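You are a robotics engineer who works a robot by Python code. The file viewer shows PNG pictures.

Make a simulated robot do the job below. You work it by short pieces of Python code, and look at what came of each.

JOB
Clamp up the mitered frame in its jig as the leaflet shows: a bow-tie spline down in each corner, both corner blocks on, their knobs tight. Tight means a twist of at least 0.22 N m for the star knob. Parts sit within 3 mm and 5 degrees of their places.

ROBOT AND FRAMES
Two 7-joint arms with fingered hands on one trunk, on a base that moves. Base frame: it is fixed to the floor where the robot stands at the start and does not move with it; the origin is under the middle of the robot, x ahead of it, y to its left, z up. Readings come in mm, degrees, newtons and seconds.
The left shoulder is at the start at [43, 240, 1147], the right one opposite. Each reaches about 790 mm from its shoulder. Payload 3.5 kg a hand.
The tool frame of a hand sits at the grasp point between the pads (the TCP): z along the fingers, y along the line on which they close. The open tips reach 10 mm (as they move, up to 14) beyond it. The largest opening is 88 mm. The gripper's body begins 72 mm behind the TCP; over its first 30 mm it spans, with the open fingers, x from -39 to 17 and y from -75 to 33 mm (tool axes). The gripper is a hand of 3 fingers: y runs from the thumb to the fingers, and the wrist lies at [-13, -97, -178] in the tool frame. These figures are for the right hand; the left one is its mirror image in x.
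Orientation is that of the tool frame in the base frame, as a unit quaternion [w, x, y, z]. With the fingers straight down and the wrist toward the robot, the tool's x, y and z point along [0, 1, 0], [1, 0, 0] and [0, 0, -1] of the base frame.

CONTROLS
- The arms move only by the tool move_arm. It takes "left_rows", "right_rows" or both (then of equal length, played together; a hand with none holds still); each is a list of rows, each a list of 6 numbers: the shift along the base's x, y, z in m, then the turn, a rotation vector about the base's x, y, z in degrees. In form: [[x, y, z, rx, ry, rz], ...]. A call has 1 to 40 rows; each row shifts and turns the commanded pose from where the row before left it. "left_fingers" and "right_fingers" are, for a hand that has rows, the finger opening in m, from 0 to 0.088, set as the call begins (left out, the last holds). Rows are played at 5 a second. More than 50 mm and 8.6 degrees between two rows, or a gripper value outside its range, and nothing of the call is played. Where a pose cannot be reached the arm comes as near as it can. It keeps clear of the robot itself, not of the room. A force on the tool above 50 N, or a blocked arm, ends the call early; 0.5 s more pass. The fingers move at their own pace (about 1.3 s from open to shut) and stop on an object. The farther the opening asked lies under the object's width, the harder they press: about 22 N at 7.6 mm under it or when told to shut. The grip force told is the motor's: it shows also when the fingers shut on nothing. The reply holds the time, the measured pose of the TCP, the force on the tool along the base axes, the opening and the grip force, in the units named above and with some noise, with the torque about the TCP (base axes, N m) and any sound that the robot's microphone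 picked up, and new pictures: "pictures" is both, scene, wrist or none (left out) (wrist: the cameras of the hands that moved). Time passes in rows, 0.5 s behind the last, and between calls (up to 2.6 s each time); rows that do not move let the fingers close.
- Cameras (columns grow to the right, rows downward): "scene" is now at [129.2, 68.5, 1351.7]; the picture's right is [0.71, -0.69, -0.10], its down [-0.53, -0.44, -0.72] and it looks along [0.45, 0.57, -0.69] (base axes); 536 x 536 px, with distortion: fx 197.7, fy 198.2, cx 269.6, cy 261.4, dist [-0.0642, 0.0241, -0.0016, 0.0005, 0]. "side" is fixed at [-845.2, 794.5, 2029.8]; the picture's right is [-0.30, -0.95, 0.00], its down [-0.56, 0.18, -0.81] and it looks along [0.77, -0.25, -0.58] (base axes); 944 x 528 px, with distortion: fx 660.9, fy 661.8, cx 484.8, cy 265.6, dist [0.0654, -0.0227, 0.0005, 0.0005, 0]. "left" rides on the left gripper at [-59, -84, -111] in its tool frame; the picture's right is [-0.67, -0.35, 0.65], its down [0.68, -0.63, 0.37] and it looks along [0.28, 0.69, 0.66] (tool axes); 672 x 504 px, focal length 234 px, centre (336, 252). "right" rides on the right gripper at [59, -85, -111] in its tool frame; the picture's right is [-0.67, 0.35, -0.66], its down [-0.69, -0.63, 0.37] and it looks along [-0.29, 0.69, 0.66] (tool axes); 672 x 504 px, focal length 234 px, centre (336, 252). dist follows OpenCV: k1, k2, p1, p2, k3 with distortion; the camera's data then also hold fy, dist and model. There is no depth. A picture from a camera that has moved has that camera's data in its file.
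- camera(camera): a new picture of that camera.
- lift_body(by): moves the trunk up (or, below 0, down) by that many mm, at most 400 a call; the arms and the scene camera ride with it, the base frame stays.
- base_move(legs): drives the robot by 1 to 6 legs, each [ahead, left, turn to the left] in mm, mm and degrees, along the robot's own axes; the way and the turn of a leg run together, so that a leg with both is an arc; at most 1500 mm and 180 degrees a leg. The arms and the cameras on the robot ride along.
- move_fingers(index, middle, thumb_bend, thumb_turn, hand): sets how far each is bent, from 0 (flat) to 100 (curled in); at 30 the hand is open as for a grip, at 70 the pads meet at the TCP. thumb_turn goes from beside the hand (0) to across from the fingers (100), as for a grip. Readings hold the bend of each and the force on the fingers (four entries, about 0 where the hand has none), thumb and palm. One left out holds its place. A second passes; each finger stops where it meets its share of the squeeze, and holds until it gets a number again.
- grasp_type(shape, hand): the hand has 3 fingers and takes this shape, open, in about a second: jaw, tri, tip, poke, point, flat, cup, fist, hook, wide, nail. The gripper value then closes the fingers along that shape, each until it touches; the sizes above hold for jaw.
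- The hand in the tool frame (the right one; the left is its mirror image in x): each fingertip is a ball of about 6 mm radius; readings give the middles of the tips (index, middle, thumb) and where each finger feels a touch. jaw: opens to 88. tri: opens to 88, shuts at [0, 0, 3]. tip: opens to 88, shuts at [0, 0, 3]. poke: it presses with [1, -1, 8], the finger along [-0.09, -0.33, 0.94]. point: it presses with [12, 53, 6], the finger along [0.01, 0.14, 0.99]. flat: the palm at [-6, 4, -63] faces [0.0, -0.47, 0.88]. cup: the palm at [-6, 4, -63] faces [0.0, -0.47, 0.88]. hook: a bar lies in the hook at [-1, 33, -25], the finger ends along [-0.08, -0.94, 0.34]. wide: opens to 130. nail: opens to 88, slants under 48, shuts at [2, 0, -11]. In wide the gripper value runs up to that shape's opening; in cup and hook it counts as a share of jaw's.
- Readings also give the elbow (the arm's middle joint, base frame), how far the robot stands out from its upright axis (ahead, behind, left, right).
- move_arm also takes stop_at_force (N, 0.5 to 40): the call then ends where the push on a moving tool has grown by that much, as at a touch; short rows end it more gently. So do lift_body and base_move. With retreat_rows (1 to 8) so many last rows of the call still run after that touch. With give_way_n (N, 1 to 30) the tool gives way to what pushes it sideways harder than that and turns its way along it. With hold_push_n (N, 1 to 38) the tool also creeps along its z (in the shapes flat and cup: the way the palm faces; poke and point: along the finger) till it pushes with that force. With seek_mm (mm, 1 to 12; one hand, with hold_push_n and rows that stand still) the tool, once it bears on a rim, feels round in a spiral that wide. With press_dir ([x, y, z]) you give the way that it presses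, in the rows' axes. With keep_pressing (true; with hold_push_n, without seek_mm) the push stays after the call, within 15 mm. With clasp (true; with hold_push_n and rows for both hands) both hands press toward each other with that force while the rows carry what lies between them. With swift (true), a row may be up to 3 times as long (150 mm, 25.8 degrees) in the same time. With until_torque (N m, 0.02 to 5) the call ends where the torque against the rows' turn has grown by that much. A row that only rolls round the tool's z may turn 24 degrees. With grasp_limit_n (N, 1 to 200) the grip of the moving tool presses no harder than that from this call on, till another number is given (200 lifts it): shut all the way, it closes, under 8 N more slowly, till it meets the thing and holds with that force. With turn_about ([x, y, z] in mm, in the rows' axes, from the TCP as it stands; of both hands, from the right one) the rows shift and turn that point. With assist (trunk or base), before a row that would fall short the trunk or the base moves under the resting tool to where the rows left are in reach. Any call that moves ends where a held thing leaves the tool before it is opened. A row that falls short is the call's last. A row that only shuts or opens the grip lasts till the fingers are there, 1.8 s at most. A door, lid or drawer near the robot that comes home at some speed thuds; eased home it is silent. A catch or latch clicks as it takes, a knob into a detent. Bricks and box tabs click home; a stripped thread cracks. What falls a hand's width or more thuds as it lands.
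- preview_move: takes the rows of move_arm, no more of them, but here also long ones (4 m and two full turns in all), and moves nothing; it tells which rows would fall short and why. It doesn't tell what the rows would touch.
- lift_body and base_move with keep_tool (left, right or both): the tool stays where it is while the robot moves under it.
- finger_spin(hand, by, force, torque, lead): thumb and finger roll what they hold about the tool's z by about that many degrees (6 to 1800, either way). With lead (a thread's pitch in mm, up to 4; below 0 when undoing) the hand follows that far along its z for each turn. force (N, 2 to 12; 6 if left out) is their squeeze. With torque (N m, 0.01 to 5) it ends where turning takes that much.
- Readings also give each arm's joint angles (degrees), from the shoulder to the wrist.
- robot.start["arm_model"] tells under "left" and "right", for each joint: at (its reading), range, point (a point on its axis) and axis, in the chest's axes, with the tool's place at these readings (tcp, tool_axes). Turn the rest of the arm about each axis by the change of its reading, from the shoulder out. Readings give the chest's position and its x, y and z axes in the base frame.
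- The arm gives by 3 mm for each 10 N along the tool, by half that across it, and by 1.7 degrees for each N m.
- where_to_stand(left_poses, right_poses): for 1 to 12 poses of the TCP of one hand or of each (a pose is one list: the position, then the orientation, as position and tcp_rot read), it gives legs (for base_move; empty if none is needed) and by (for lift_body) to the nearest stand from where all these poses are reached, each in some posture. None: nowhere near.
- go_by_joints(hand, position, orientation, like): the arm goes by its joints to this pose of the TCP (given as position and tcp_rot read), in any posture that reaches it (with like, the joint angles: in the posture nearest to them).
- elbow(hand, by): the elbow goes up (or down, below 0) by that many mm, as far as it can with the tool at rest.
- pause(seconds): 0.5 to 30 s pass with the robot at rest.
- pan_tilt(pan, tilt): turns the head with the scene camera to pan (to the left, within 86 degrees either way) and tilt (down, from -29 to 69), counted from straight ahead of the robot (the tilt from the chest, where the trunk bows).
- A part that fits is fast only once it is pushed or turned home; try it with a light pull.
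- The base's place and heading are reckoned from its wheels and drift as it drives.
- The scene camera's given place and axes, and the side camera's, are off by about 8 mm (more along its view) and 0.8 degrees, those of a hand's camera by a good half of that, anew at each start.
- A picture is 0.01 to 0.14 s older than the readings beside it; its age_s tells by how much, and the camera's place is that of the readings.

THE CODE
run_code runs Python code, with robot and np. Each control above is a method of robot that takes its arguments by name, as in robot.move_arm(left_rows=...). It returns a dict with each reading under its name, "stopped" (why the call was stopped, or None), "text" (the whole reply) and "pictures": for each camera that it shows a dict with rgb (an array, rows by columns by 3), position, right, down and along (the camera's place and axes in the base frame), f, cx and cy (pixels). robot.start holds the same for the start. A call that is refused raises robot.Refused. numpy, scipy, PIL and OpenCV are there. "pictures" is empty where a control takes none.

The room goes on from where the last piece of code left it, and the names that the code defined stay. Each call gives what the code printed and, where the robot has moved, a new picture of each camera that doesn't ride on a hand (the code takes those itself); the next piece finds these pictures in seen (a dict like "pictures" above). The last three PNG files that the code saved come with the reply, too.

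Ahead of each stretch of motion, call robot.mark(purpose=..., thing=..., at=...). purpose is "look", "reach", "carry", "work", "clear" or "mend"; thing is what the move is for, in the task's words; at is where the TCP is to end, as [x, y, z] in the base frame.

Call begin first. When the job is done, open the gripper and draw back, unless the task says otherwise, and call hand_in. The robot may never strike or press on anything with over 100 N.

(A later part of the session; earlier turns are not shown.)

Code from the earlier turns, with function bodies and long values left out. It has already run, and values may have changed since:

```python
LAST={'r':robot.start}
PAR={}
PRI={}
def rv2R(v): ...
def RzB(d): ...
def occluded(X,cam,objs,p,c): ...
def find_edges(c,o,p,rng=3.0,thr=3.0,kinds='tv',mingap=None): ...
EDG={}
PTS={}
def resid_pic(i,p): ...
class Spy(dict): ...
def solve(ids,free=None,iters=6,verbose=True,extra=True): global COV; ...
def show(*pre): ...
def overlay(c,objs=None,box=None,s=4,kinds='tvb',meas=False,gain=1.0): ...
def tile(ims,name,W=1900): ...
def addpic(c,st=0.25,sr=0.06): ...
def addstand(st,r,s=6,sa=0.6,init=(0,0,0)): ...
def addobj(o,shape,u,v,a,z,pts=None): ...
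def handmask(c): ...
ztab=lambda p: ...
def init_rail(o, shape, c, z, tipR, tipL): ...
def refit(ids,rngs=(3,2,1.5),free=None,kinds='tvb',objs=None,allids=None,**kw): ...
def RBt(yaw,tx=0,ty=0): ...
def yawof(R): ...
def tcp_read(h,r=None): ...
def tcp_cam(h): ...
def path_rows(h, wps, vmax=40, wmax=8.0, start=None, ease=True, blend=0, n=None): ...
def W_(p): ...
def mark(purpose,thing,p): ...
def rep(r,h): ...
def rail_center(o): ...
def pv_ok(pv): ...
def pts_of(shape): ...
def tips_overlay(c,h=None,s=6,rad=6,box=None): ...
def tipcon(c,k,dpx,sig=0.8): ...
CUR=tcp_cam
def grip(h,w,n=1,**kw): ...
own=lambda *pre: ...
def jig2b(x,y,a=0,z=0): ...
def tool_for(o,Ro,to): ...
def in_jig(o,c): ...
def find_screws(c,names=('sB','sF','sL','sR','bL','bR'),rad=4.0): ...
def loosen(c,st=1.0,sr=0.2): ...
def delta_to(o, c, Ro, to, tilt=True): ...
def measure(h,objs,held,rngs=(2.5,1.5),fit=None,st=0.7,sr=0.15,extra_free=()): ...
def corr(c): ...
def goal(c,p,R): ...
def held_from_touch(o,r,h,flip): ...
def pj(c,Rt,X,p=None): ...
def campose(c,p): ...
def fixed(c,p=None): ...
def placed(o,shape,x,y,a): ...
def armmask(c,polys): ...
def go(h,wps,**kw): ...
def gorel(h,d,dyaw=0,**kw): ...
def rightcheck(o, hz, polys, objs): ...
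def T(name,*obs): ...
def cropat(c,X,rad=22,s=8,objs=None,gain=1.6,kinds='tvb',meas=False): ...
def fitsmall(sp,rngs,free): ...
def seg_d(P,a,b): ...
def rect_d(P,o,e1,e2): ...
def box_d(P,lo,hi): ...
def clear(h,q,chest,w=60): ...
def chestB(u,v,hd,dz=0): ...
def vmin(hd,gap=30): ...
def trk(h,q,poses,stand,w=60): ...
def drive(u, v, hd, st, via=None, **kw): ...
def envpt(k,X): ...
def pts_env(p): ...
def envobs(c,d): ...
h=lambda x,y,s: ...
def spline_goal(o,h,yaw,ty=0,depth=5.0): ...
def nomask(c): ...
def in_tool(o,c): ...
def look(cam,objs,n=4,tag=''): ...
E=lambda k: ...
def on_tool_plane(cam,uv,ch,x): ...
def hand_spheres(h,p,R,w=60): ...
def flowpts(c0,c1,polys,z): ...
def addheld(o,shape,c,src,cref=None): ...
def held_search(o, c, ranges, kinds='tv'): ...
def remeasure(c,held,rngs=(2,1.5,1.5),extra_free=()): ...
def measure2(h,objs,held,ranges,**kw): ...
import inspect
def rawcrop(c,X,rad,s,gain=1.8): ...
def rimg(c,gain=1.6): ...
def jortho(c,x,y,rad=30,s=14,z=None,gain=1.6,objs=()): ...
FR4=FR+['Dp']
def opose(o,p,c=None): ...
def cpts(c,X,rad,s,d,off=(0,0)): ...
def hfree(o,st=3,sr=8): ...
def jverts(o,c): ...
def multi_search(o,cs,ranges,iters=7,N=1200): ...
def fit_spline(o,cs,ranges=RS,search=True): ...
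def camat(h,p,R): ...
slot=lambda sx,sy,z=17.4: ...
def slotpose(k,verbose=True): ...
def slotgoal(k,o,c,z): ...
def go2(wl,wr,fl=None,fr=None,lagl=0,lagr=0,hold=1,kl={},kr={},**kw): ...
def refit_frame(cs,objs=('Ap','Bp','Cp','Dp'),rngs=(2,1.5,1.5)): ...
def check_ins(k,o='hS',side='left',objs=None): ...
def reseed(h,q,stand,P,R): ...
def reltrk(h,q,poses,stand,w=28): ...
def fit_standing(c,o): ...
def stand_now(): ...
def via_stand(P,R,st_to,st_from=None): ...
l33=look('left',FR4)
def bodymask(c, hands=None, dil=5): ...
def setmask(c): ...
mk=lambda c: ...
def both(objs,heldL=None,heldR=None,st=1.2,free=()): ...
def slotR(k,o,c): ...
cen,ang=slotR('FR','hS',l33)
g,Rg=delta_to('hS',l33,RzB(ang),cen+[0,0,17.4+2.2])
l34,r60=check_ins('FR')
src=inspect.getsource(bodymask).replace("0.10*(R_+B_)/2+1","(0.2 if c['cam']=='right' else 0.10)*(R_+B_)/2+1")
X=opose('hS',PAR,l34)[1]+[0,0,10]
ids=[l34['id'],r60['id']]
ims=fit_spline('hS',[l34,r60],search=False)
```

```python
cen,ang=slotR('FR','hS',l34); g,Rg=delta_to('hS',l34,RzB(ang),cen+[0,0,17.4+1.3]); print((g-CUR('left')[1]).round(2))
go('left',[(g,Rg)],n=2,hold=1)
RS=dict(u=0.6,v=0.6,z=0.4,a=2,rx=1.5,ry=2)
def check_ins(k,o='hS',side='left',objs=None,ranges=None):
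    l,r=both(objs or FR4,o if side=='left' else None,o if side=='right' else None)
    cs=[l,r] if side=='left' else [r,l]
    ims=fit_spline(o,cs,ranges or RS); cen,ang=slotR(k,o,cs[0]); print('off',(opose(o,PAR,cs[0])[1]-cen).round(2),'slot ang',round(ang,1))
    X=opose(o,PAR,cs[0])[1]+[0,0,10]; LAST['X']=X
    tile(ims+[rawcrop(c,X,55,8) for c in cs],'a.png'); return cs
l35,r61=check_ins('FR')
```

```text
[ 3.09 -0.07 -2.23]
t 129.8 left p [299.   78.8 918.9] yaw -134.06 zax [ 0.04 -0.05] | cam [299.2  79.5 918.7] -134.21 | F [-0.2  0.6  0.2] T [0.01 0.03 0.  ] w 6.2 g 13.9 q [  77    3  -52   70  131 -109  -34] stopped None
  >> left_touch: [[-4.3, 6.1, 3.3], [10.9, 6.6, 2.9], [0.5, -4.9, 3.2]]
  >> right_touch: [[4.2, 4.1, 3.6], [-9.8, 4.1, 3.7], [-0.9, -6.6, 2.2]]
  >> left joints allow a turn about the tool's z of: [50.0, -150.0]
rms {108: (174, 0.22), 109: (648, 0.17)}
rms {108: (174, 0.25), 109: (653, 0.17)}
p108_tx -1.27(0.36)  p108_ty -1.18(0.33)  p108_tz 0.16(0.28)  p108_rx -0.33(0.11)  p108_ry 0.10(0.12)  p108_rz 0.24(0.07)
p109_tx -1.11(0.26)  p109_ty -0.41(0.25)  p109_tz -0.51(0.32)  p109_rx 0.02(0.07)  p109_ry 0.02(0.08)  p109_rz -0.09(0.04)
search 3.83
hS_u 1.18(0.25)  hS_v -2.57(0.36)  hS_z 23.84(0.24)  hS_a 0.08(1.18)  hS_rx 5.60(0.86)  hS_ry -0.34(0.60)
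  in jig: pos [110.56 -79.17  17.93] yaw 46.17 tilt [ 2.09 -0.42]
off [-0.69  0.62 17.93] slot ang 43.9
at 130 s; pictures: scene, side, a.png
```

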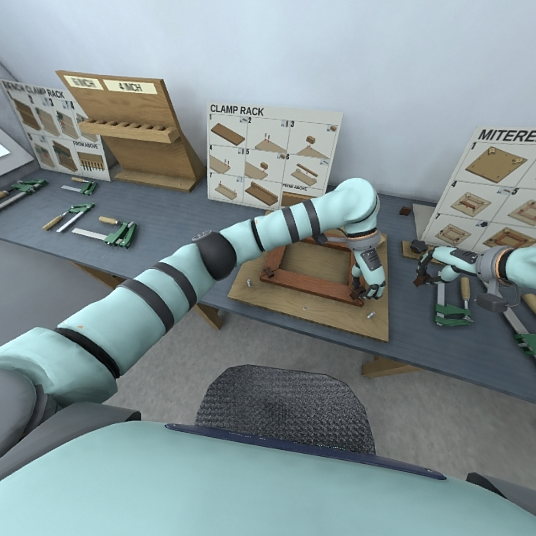

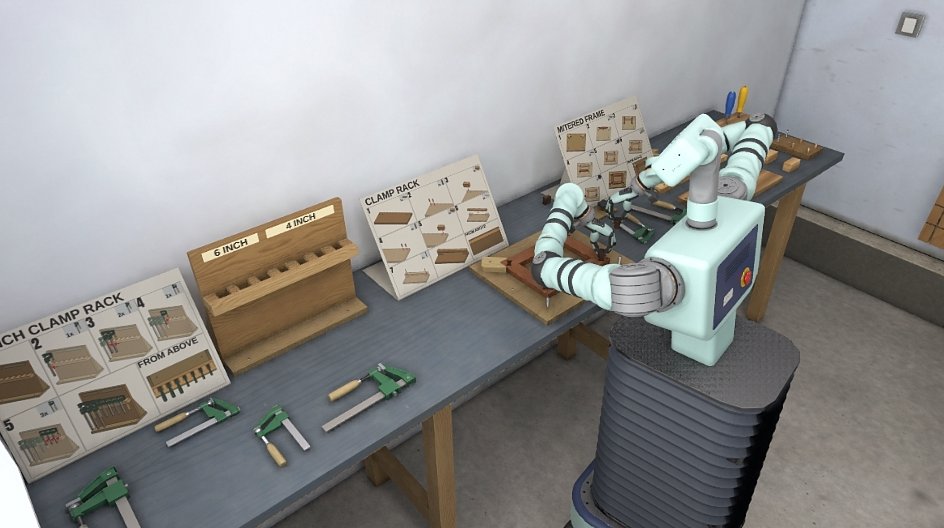

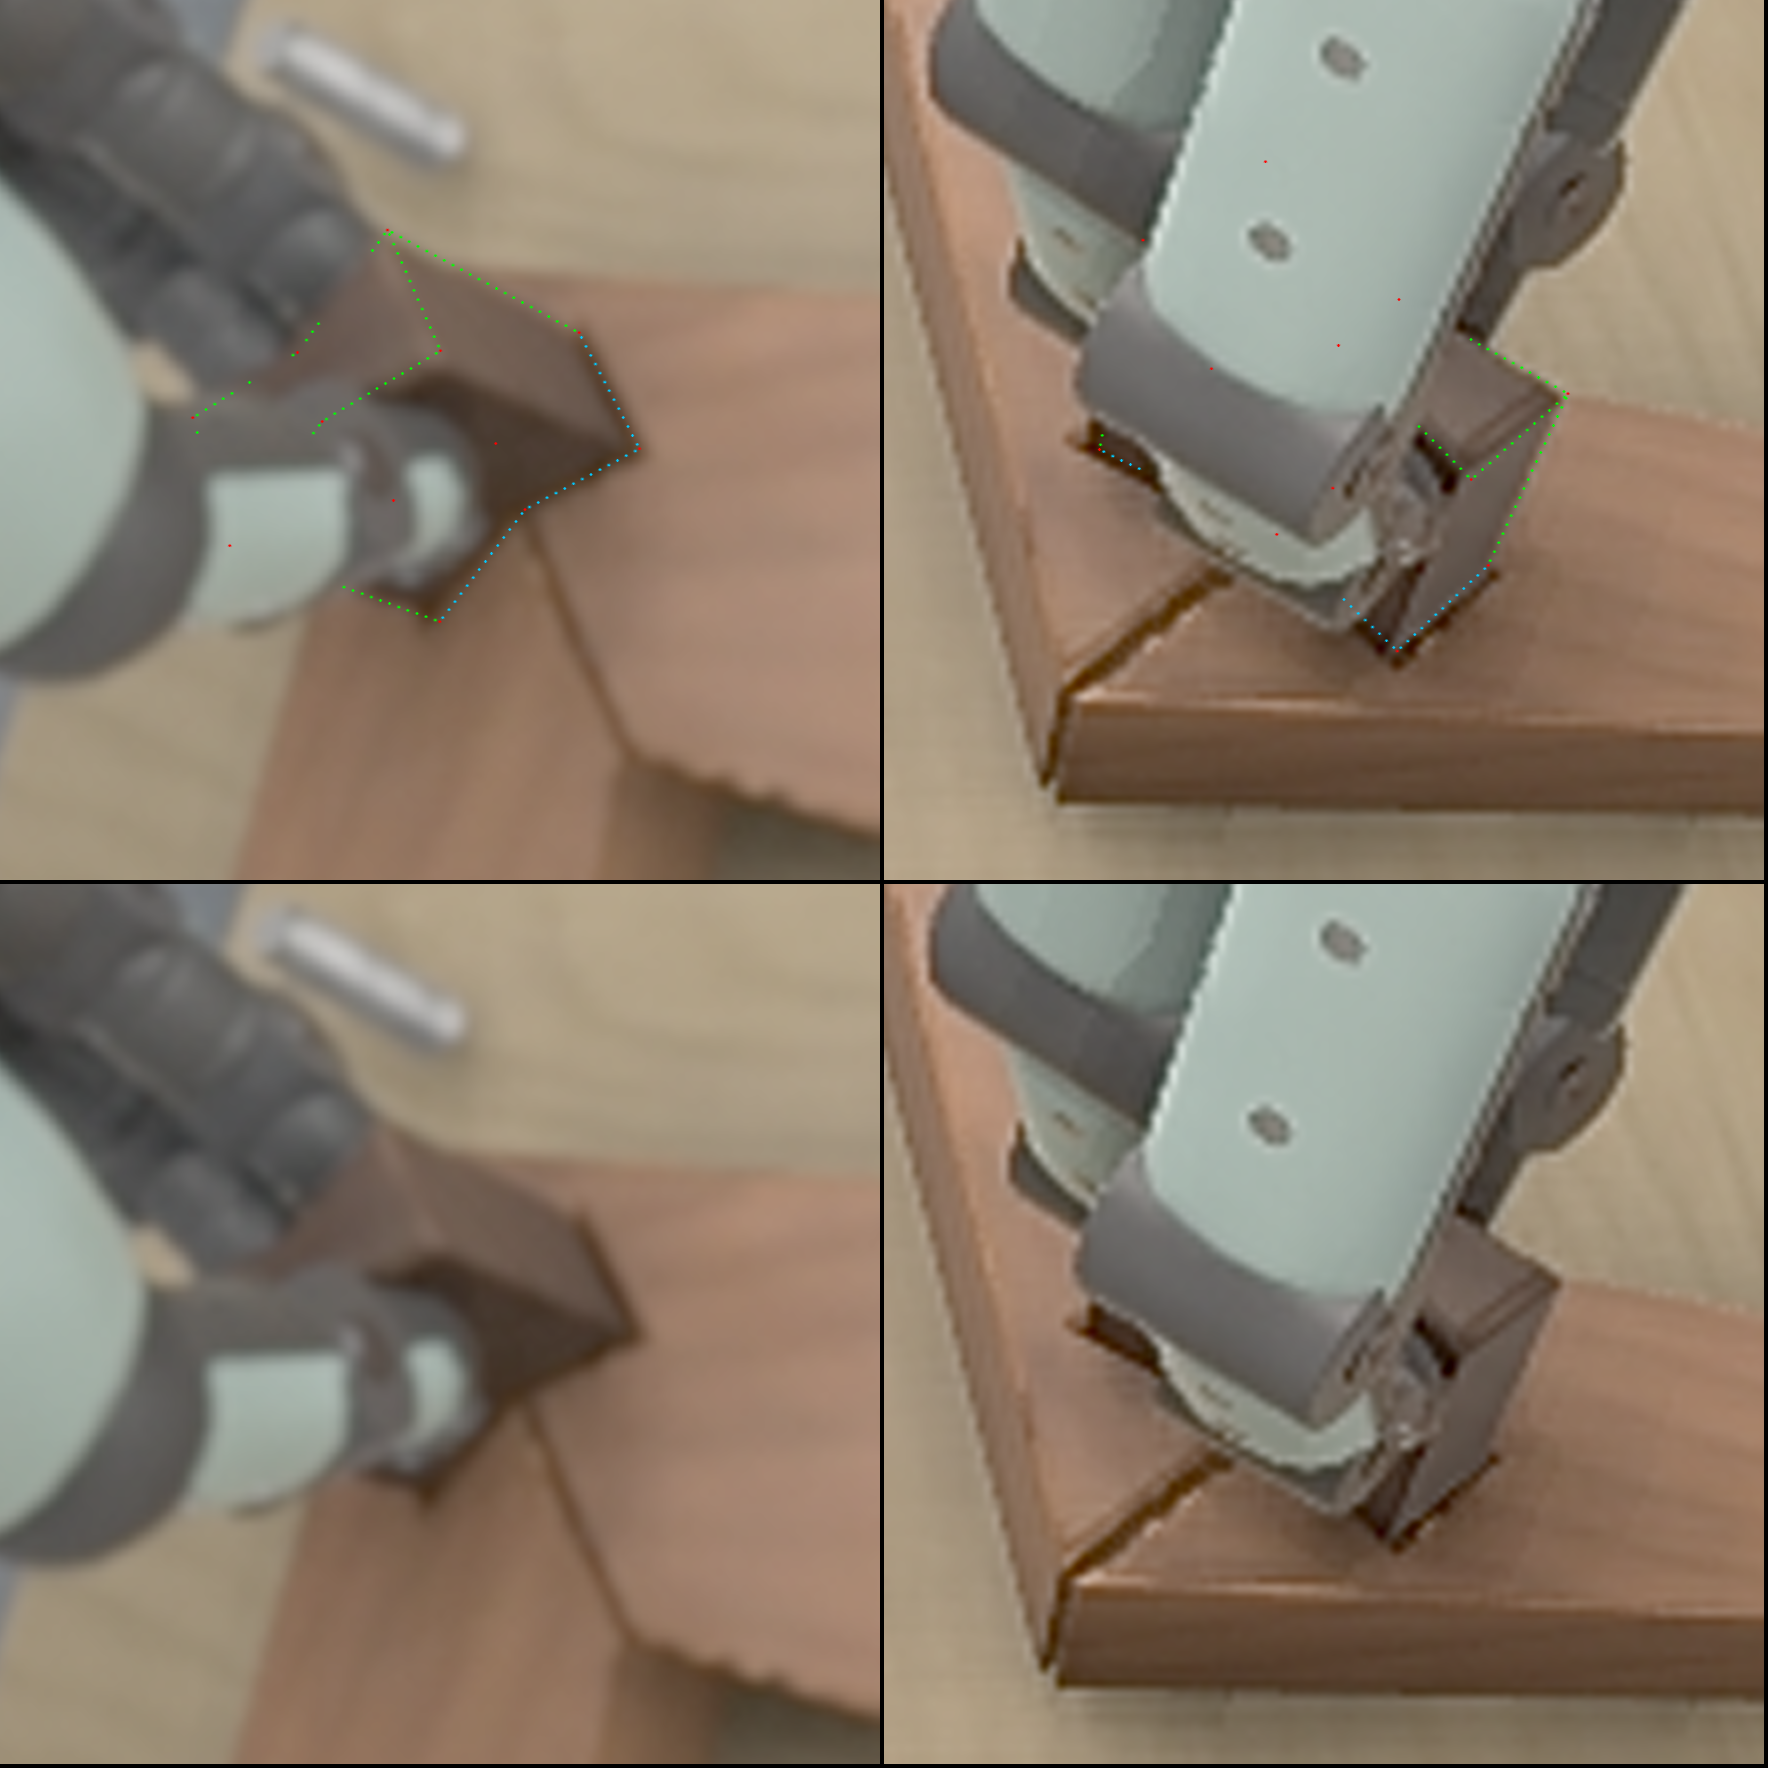

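```python
R0_,p0=CUR('left'); g=p0+[0.3,-0.3,0]
go('left',[(g+[0,0,-0.4],RzB(-0.6)@R0_,1),(g+[0,0,-4],RzB(-0.6)@R0_,1.4),(g+[0,0,-13],RzB(-0.6)@R0_,4)],ease=False,hold=1,stop_at_force=4)
l36,r62=check_ins('FR')
```

```text
t 131.1 left p [301.3  78.  918. ] yaw -134.77 zax [ 0.05 -0.05] | cam [300.5  77.3 918. ] -134.70 | F [0.6 0.2 0. ] T [-0.01  0.01 -0.03] w 6.2 g 14.0 q [  77    3  -52   70  131 -109  -34] stopped stopped in row 4 (left hand): the force on the tool changed by as much as was asked; the commanded pose now lies on the row's line, as far along as the tool got
  >> left_touch: [[-4.3, 5.8, 3.2], [9.9, 7.4, 1.9], [0.7, -4.0, 3.4]]
  >> right_touch: [[3.5, 4.3, 2.9], [-10.1, 4.3, 3.2], [-1.3, -6.7, 2.1]]
  >> left joints allow a turn about the tool's z of: [50.0, -160.0]
  >> stopped in row 4 (left hand): the force on the tool changed by as much as was asked; the commanded pose now lies on the row's line, as far along as the tool got
rms {110: (164, 0.37), 111: (645, 0.39)}
rms {110: (154, 0.33), 111: (642, 0.37)}
p110_tx -2.31(0.44)  p110_ty 0.30(0.46)  p110_tz 0.61(0.59)  p110_rx 0.35(0.14)  p110_ry 0.26(0.15)  p110_rz 0.08(0.10)
p111_tx -1.04(0.28)  p111_ty 3.53(0.28)  p111_tz 1.62(0.35)  p111_rx -0.60(0.07)  p111_ry -0.02(0.08)  p111_rz 0.14(0.04)
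search 3.41
hS_u 1.55(0.25)  hS_v -1.99(0.33)  hS_z 23.18(0.23)  hS_a 1.47(1.11)  hS_rx 4.11(0.90)  hS_ry -2.01(0.61)
  in jig: pos [111.27 -78.66  17.81] yaw 44.10 tilt [2.01 1.03]
off [ 0.01  1.13 17.81] slot ang 43.9
at 131 s; pictures: scene, side, a.png
```

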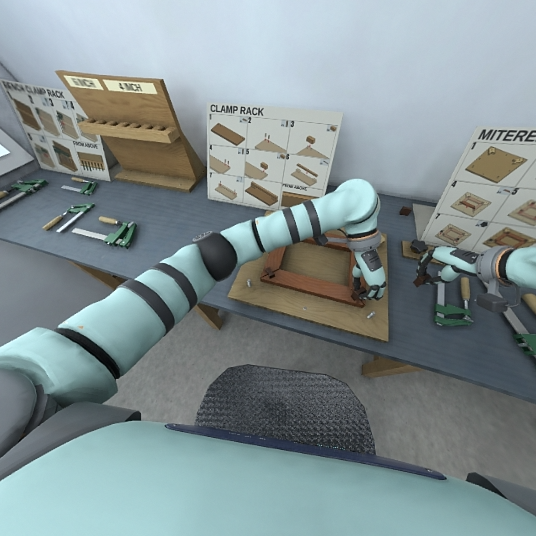

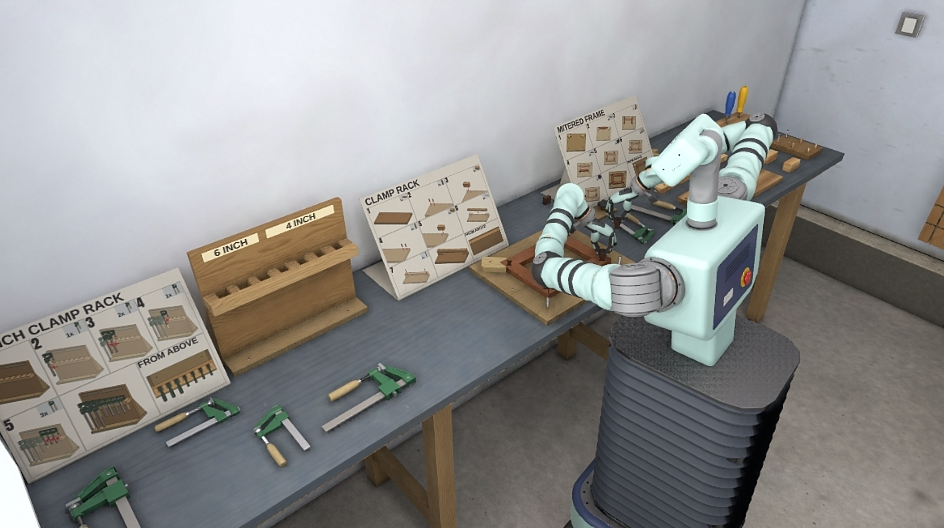

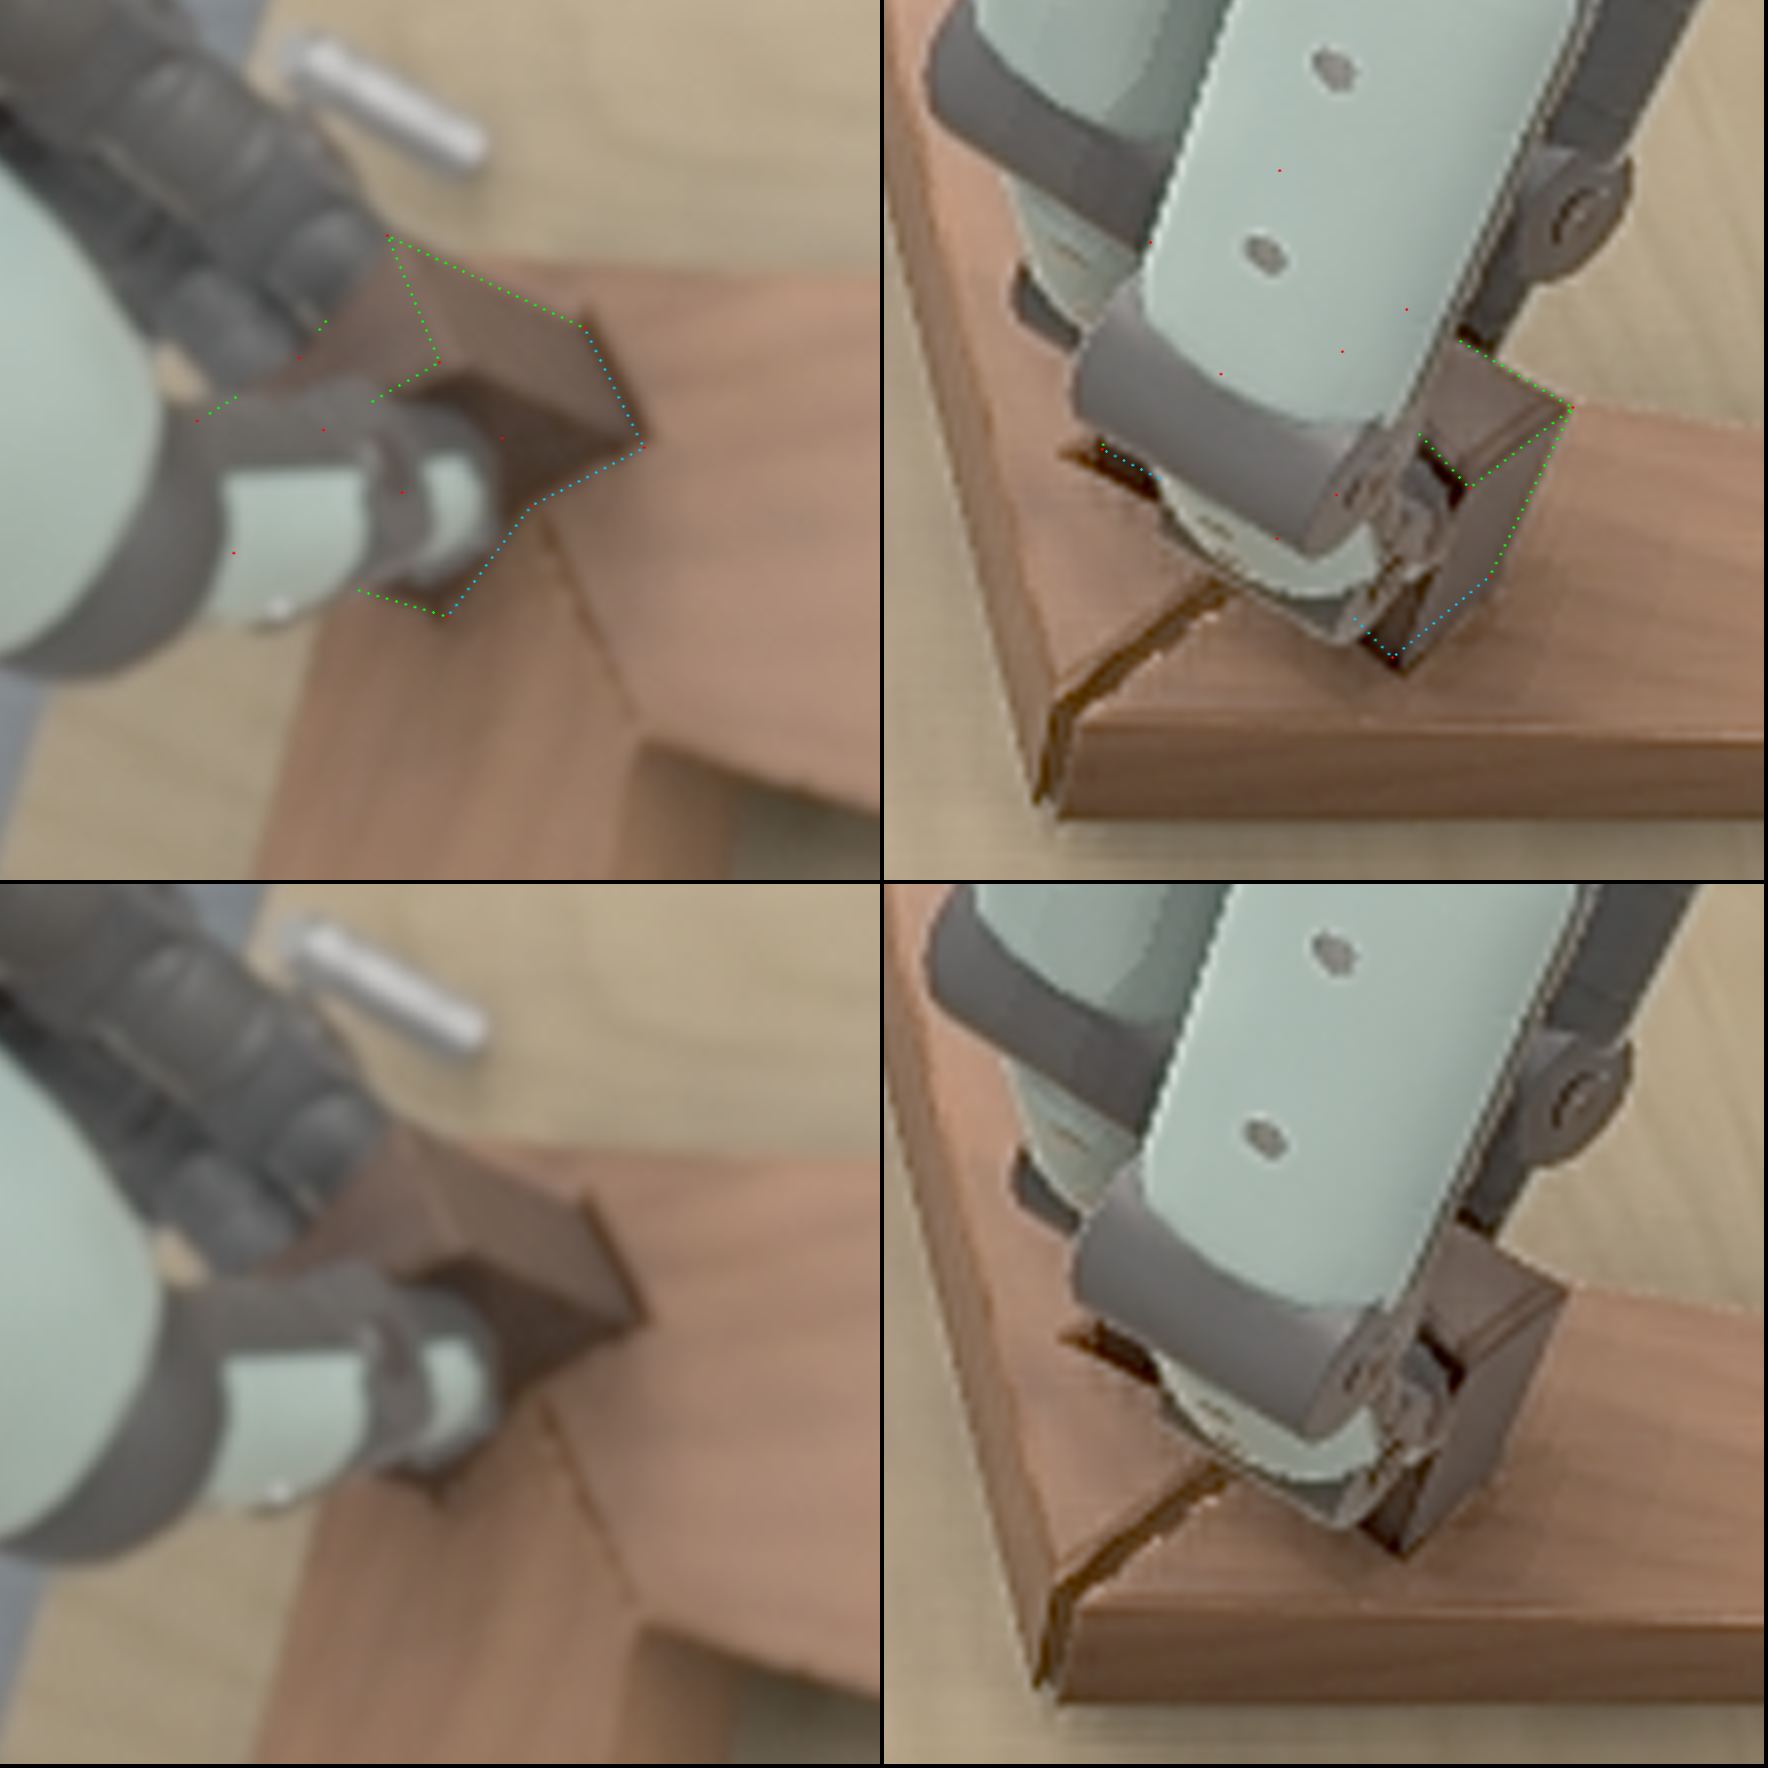

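```python
def reframe(cs,objs=('Ap','Bp','Cp','Dp'),ref=None):
    ids=[c['id'] for c in cs]; pp=['p%d_'%i for i in ids]
    for c in cs:
        for k in ('tx','ty','tz','rx','ry','rz'): PAR['p%d_%s'%(c['id'],k)]=0
        c['fit']=['jig']; EDG[c['id']]={}
    refit(ids,(4,3,2),free=own(*pp),extra=False)
    for c in cs: c['fit']=FR4
    for o in objs:
        for k in('u','v'): PRI[o+'_'+k]=(PAR[o+'_'+k],2.0)
        PRI[o+'_a']=(PAR[o+'_a'],1.0)
    refit(ids,(4,3),free=own(*[o+'_' for o in objs]),extra=False); refit_frame(cs,objs); show(*pp)
reframe([l36,r62])
ims=fit_spline('hS',[l36,r62],RS); cen,ang=slotR('FR','hS',l36); print('off',(opose('hS',PAR,l36)[1]-cen).round(2),ang)
tile([cropat(c,LAST['X'],55,8,['hS','Bp','Dp'],gain=1.9) for c in (l36,r62)]+[overlay(r62,FR4,box=(60,0,420,300),s=2.6),jortho(r62,110,80,objs=['Bp','Ap'])],'a.png')
```

```text
rms {110: (10, 0.07), 111: (213, 0.11)}
rms {110: (174, 0.71), 111: (661, 0.23)}
rms {110: (169, 0.15), 111: (654, 0.19)}
rms {110: (166, 0.15), 111: (654, 0.19)}
Ap pos [ -0.98 101.33   0.  ] yaw -0.01 tilt [0. 0.]
Bp pos [131.96  -1.19   0.  ] yaw -88.52 tilt [0. 0.]
Cp pos [-130.28    0.1     0.  ] yaw 90.47 tilt [0. 0.]
Dp pos [   2.41 -100.89    0.  ] yaw 179.60 tilt [0. 0.]
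FL centre [ 78.49  79.6  876.89] ang -43.5 gap 1.70 offset 1.28
FR centre [300.46  76.88 876.89] ang -136.2 gap 0.91 offset -1.08
BL centre [ 76.78 240.52 876.89] ang 46.1 gap 0.64 offset 0.81
BR centre [297.35 238.52 876.89] ang 133.4 gap 2.64 offset -1.55
p110_tx -1.34(0.43)  p110_ty 0.26(0.53)  p110_tz 0.42(0.50)  p110_rx -0.26(0.12)  p110_ry 0.08(0.13)  p110_rz 0.09(0.10)
p111_tx -0.96(0.33)  p111_ty -0.40(0.46)  p111_tz -0.28(0.52)  p111_rx 0.00(0.10)  p111_ry 0.09(0.10)  p111_rz -0.09(0.05)
search 3.63
hS_u 0.99(0.25)  hS_v -2.19(0.35)  hS_z 23.60(0.24)  hS_a 2.46(1.14)  hS_rx 5.02(0.88)  hS_ry -1.22(0.61)
  in jig: pos [112.1  -80.34  17.74] yaw 43.14 tilt [1.94 0.45]
off [-1.26  1.42 17.74] 43.84435543078331
at 131 s; pictures: a.png
```

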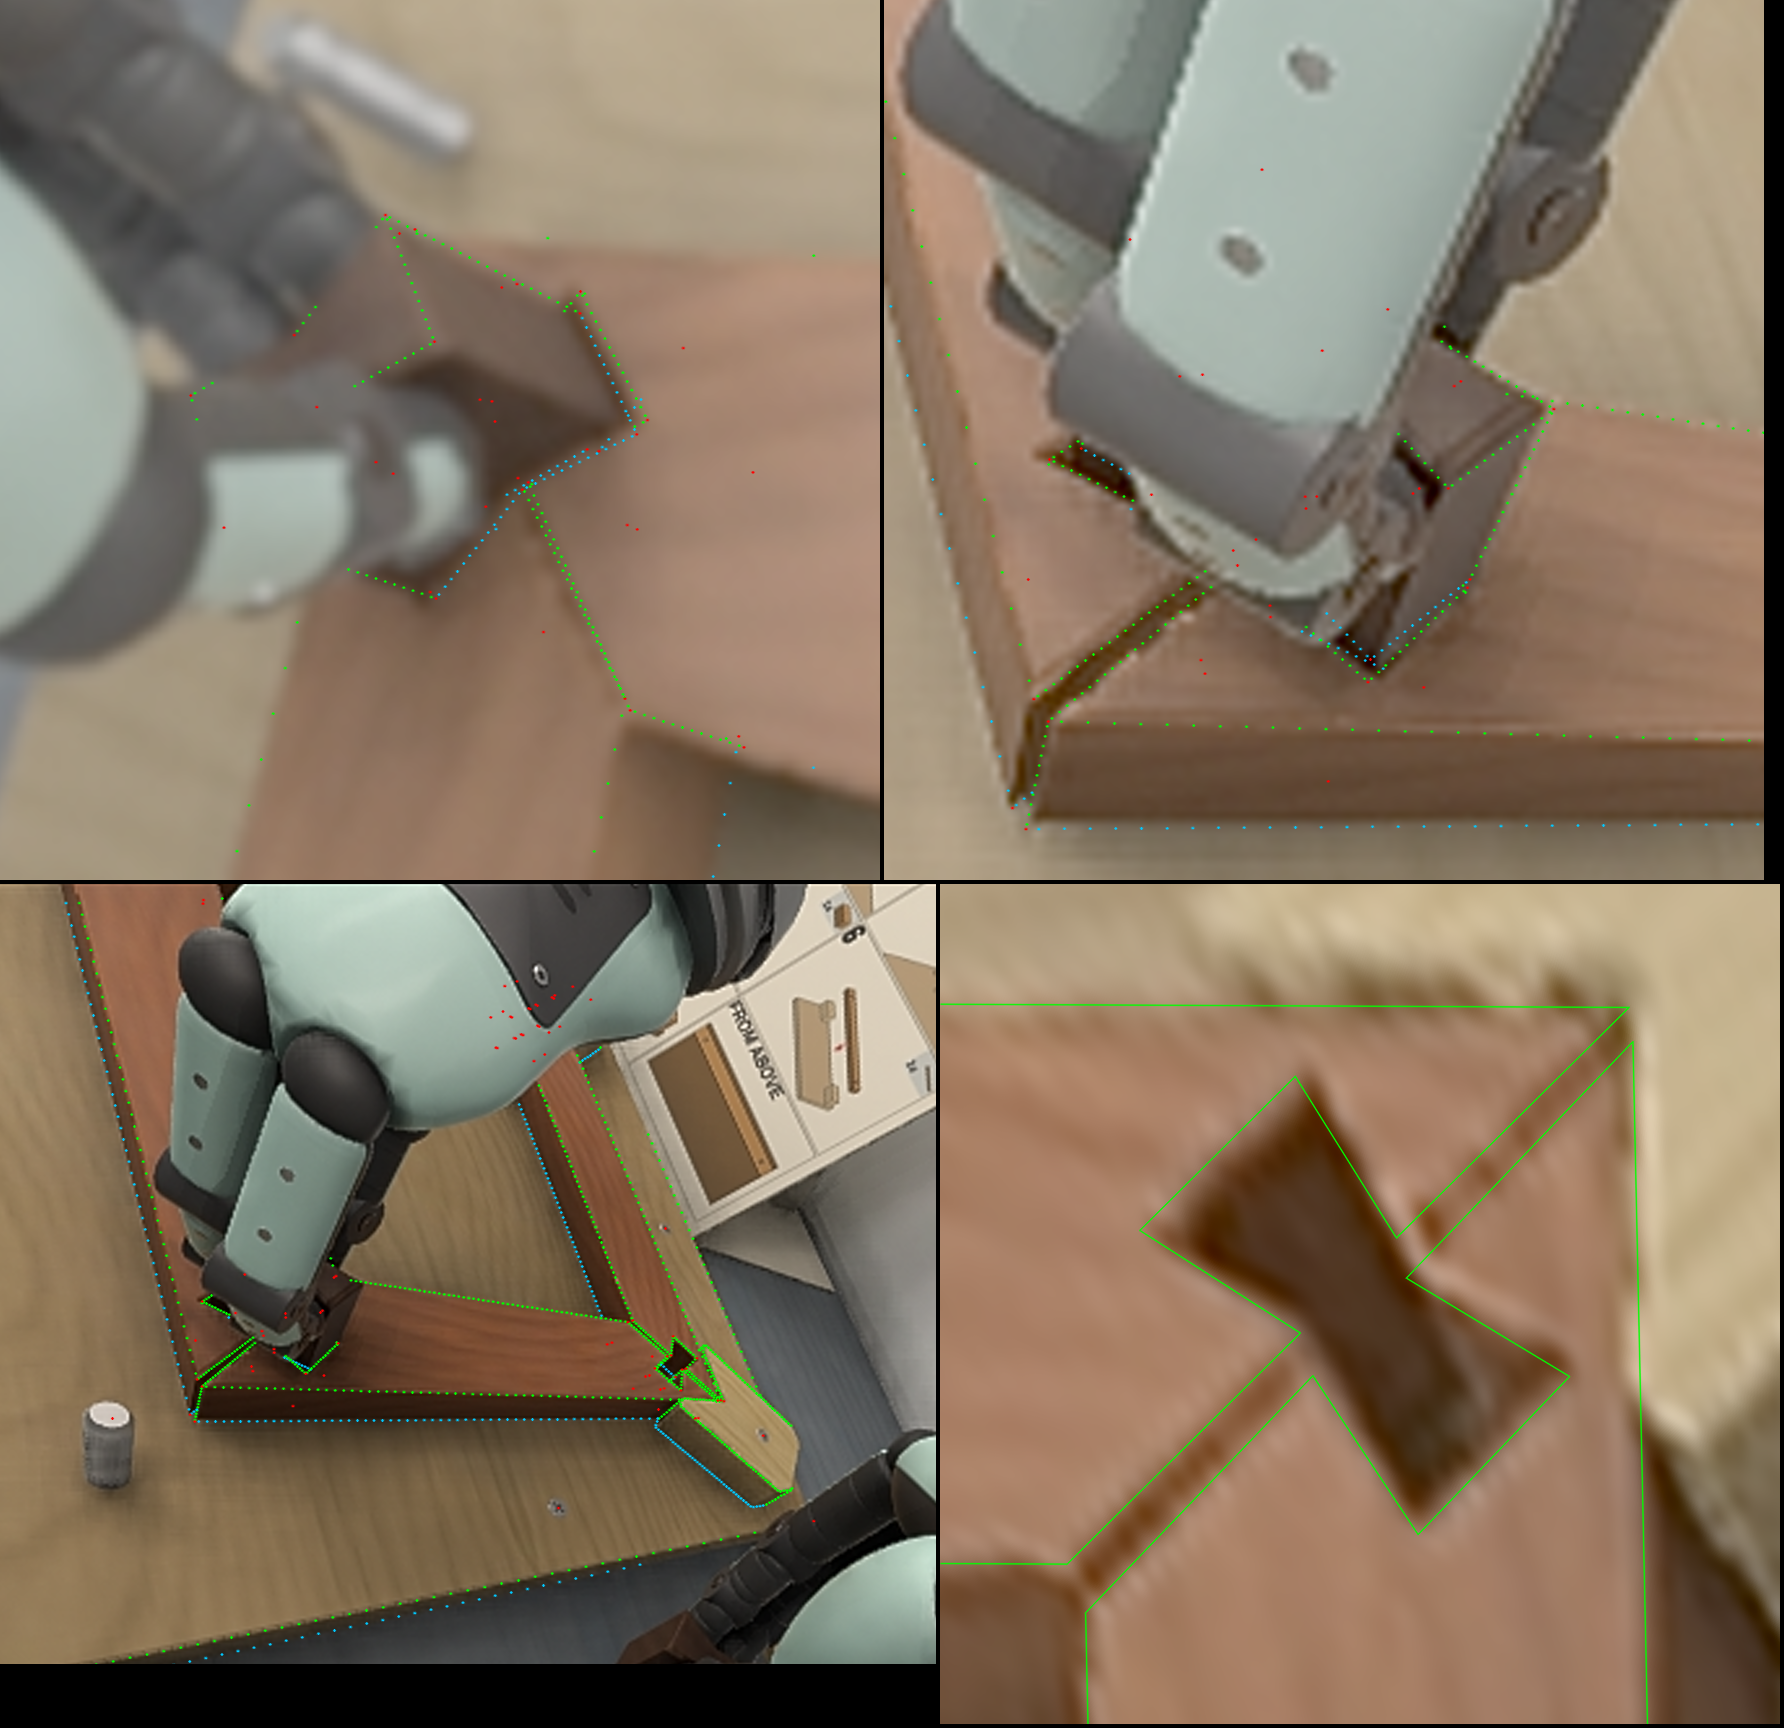

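```python
def tiltR(d,deg):
    d=np.array([d[0],d[1],0.]); d/=np.linalg.norm(d); return rv2R(np.radians(deg)*np.cross([0,0,1.],d))
din=np.array([-0.707,0.707,0]); dlen=np.array([0.707,0.707,0])
cen,ang=slotR('FR','hS',l36); c0=cen-0.35*dlen
W=[delta_to('hS',l36,tiltR(din,3)@RzB(ang),opose('hS',PAR,l36)[1]-0.6*din+[0,0,1.6]),
   delta_to('hS',l36,tiltR(din,7)@RzB(ang),c0-0.5*din+[0,0,19.3]),
   delta_to('hS',l36,tiltR(din,7)@RzB(ang),c0-0.5*din+[0,0,17.5])]
mark('mend','bow-tie spline (front right)',W[-1][0])
go('left',[(W[0][0],W[0][1],3),(W[1][0],W[1][1],2),(W[2][0],W[2][1],1)],ease=False,hold=1)
PAR['Ap_u'],PAR['Ap_v']=jig2b(0.3,100.8)[1][:2]
l37,r63=check_ins('FR')
```

```text
t 132.0 left p [299.8  77.7 918.3] yaw -133.47 zax [ 0.16 -0.13] | cam [298.5  77.9 918.6] -133.59 | F [-0.5  0.6  1.9] T [ 0.    0.03 -0.01] w 6.2 g 13.9 q [  73    3  -49   69  133 -107  -38] stopped None
  >> left_touch: [[-4.1, 6.3, 2.9], [10.4, 7.6, 2.7], [1.1, -5.1, 2.8]]
  >> right_touch: [[3.8, 4.2, 2.1], [-9.6, 4.3, 3.0], [-1.3, -6.8, 2.0]]
  >> left joints allow a turn about the tool's z of: [50.0, -160.0]
rms {112: (165, 0.17), 113: (669, 0.16)}
rms {112: (167, 0.17), 113: (672, 0.17)}
p112_tx -0.06(0.39)  p112_ty -0.17(0.24)  p112_tz -0.25(0.32)  p112_rx -0.39(0.09)  p112_ry 0.11(0.11)  p112_rz 0.09(0.07)
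p113_tx -1.40(0.26)  p113_ty -0.02(0.24)  p113_tz -0.10(0.30)  p113_rx -0.04(0.07)  p113_ry -0.02(0.08)  p113_rz -0.07(0.04)
search 3.78
hS_u 1.22(0.22)  hS_v -1.58(0.32)  hS_z 24.09(0.21)  hS_a -1.33(1.09)  hS_rx 2.76(0.81)  hS_ry -0.49(0.56)
  in jig: pos [114.83 -82.57  17.5 ] yaw 48.23 tilt [-6.98  6.03]
off [ 1.45 -0.82 17.5 ] slot ang 43.8
at 132 s; pictures: scene, side, a.png
```

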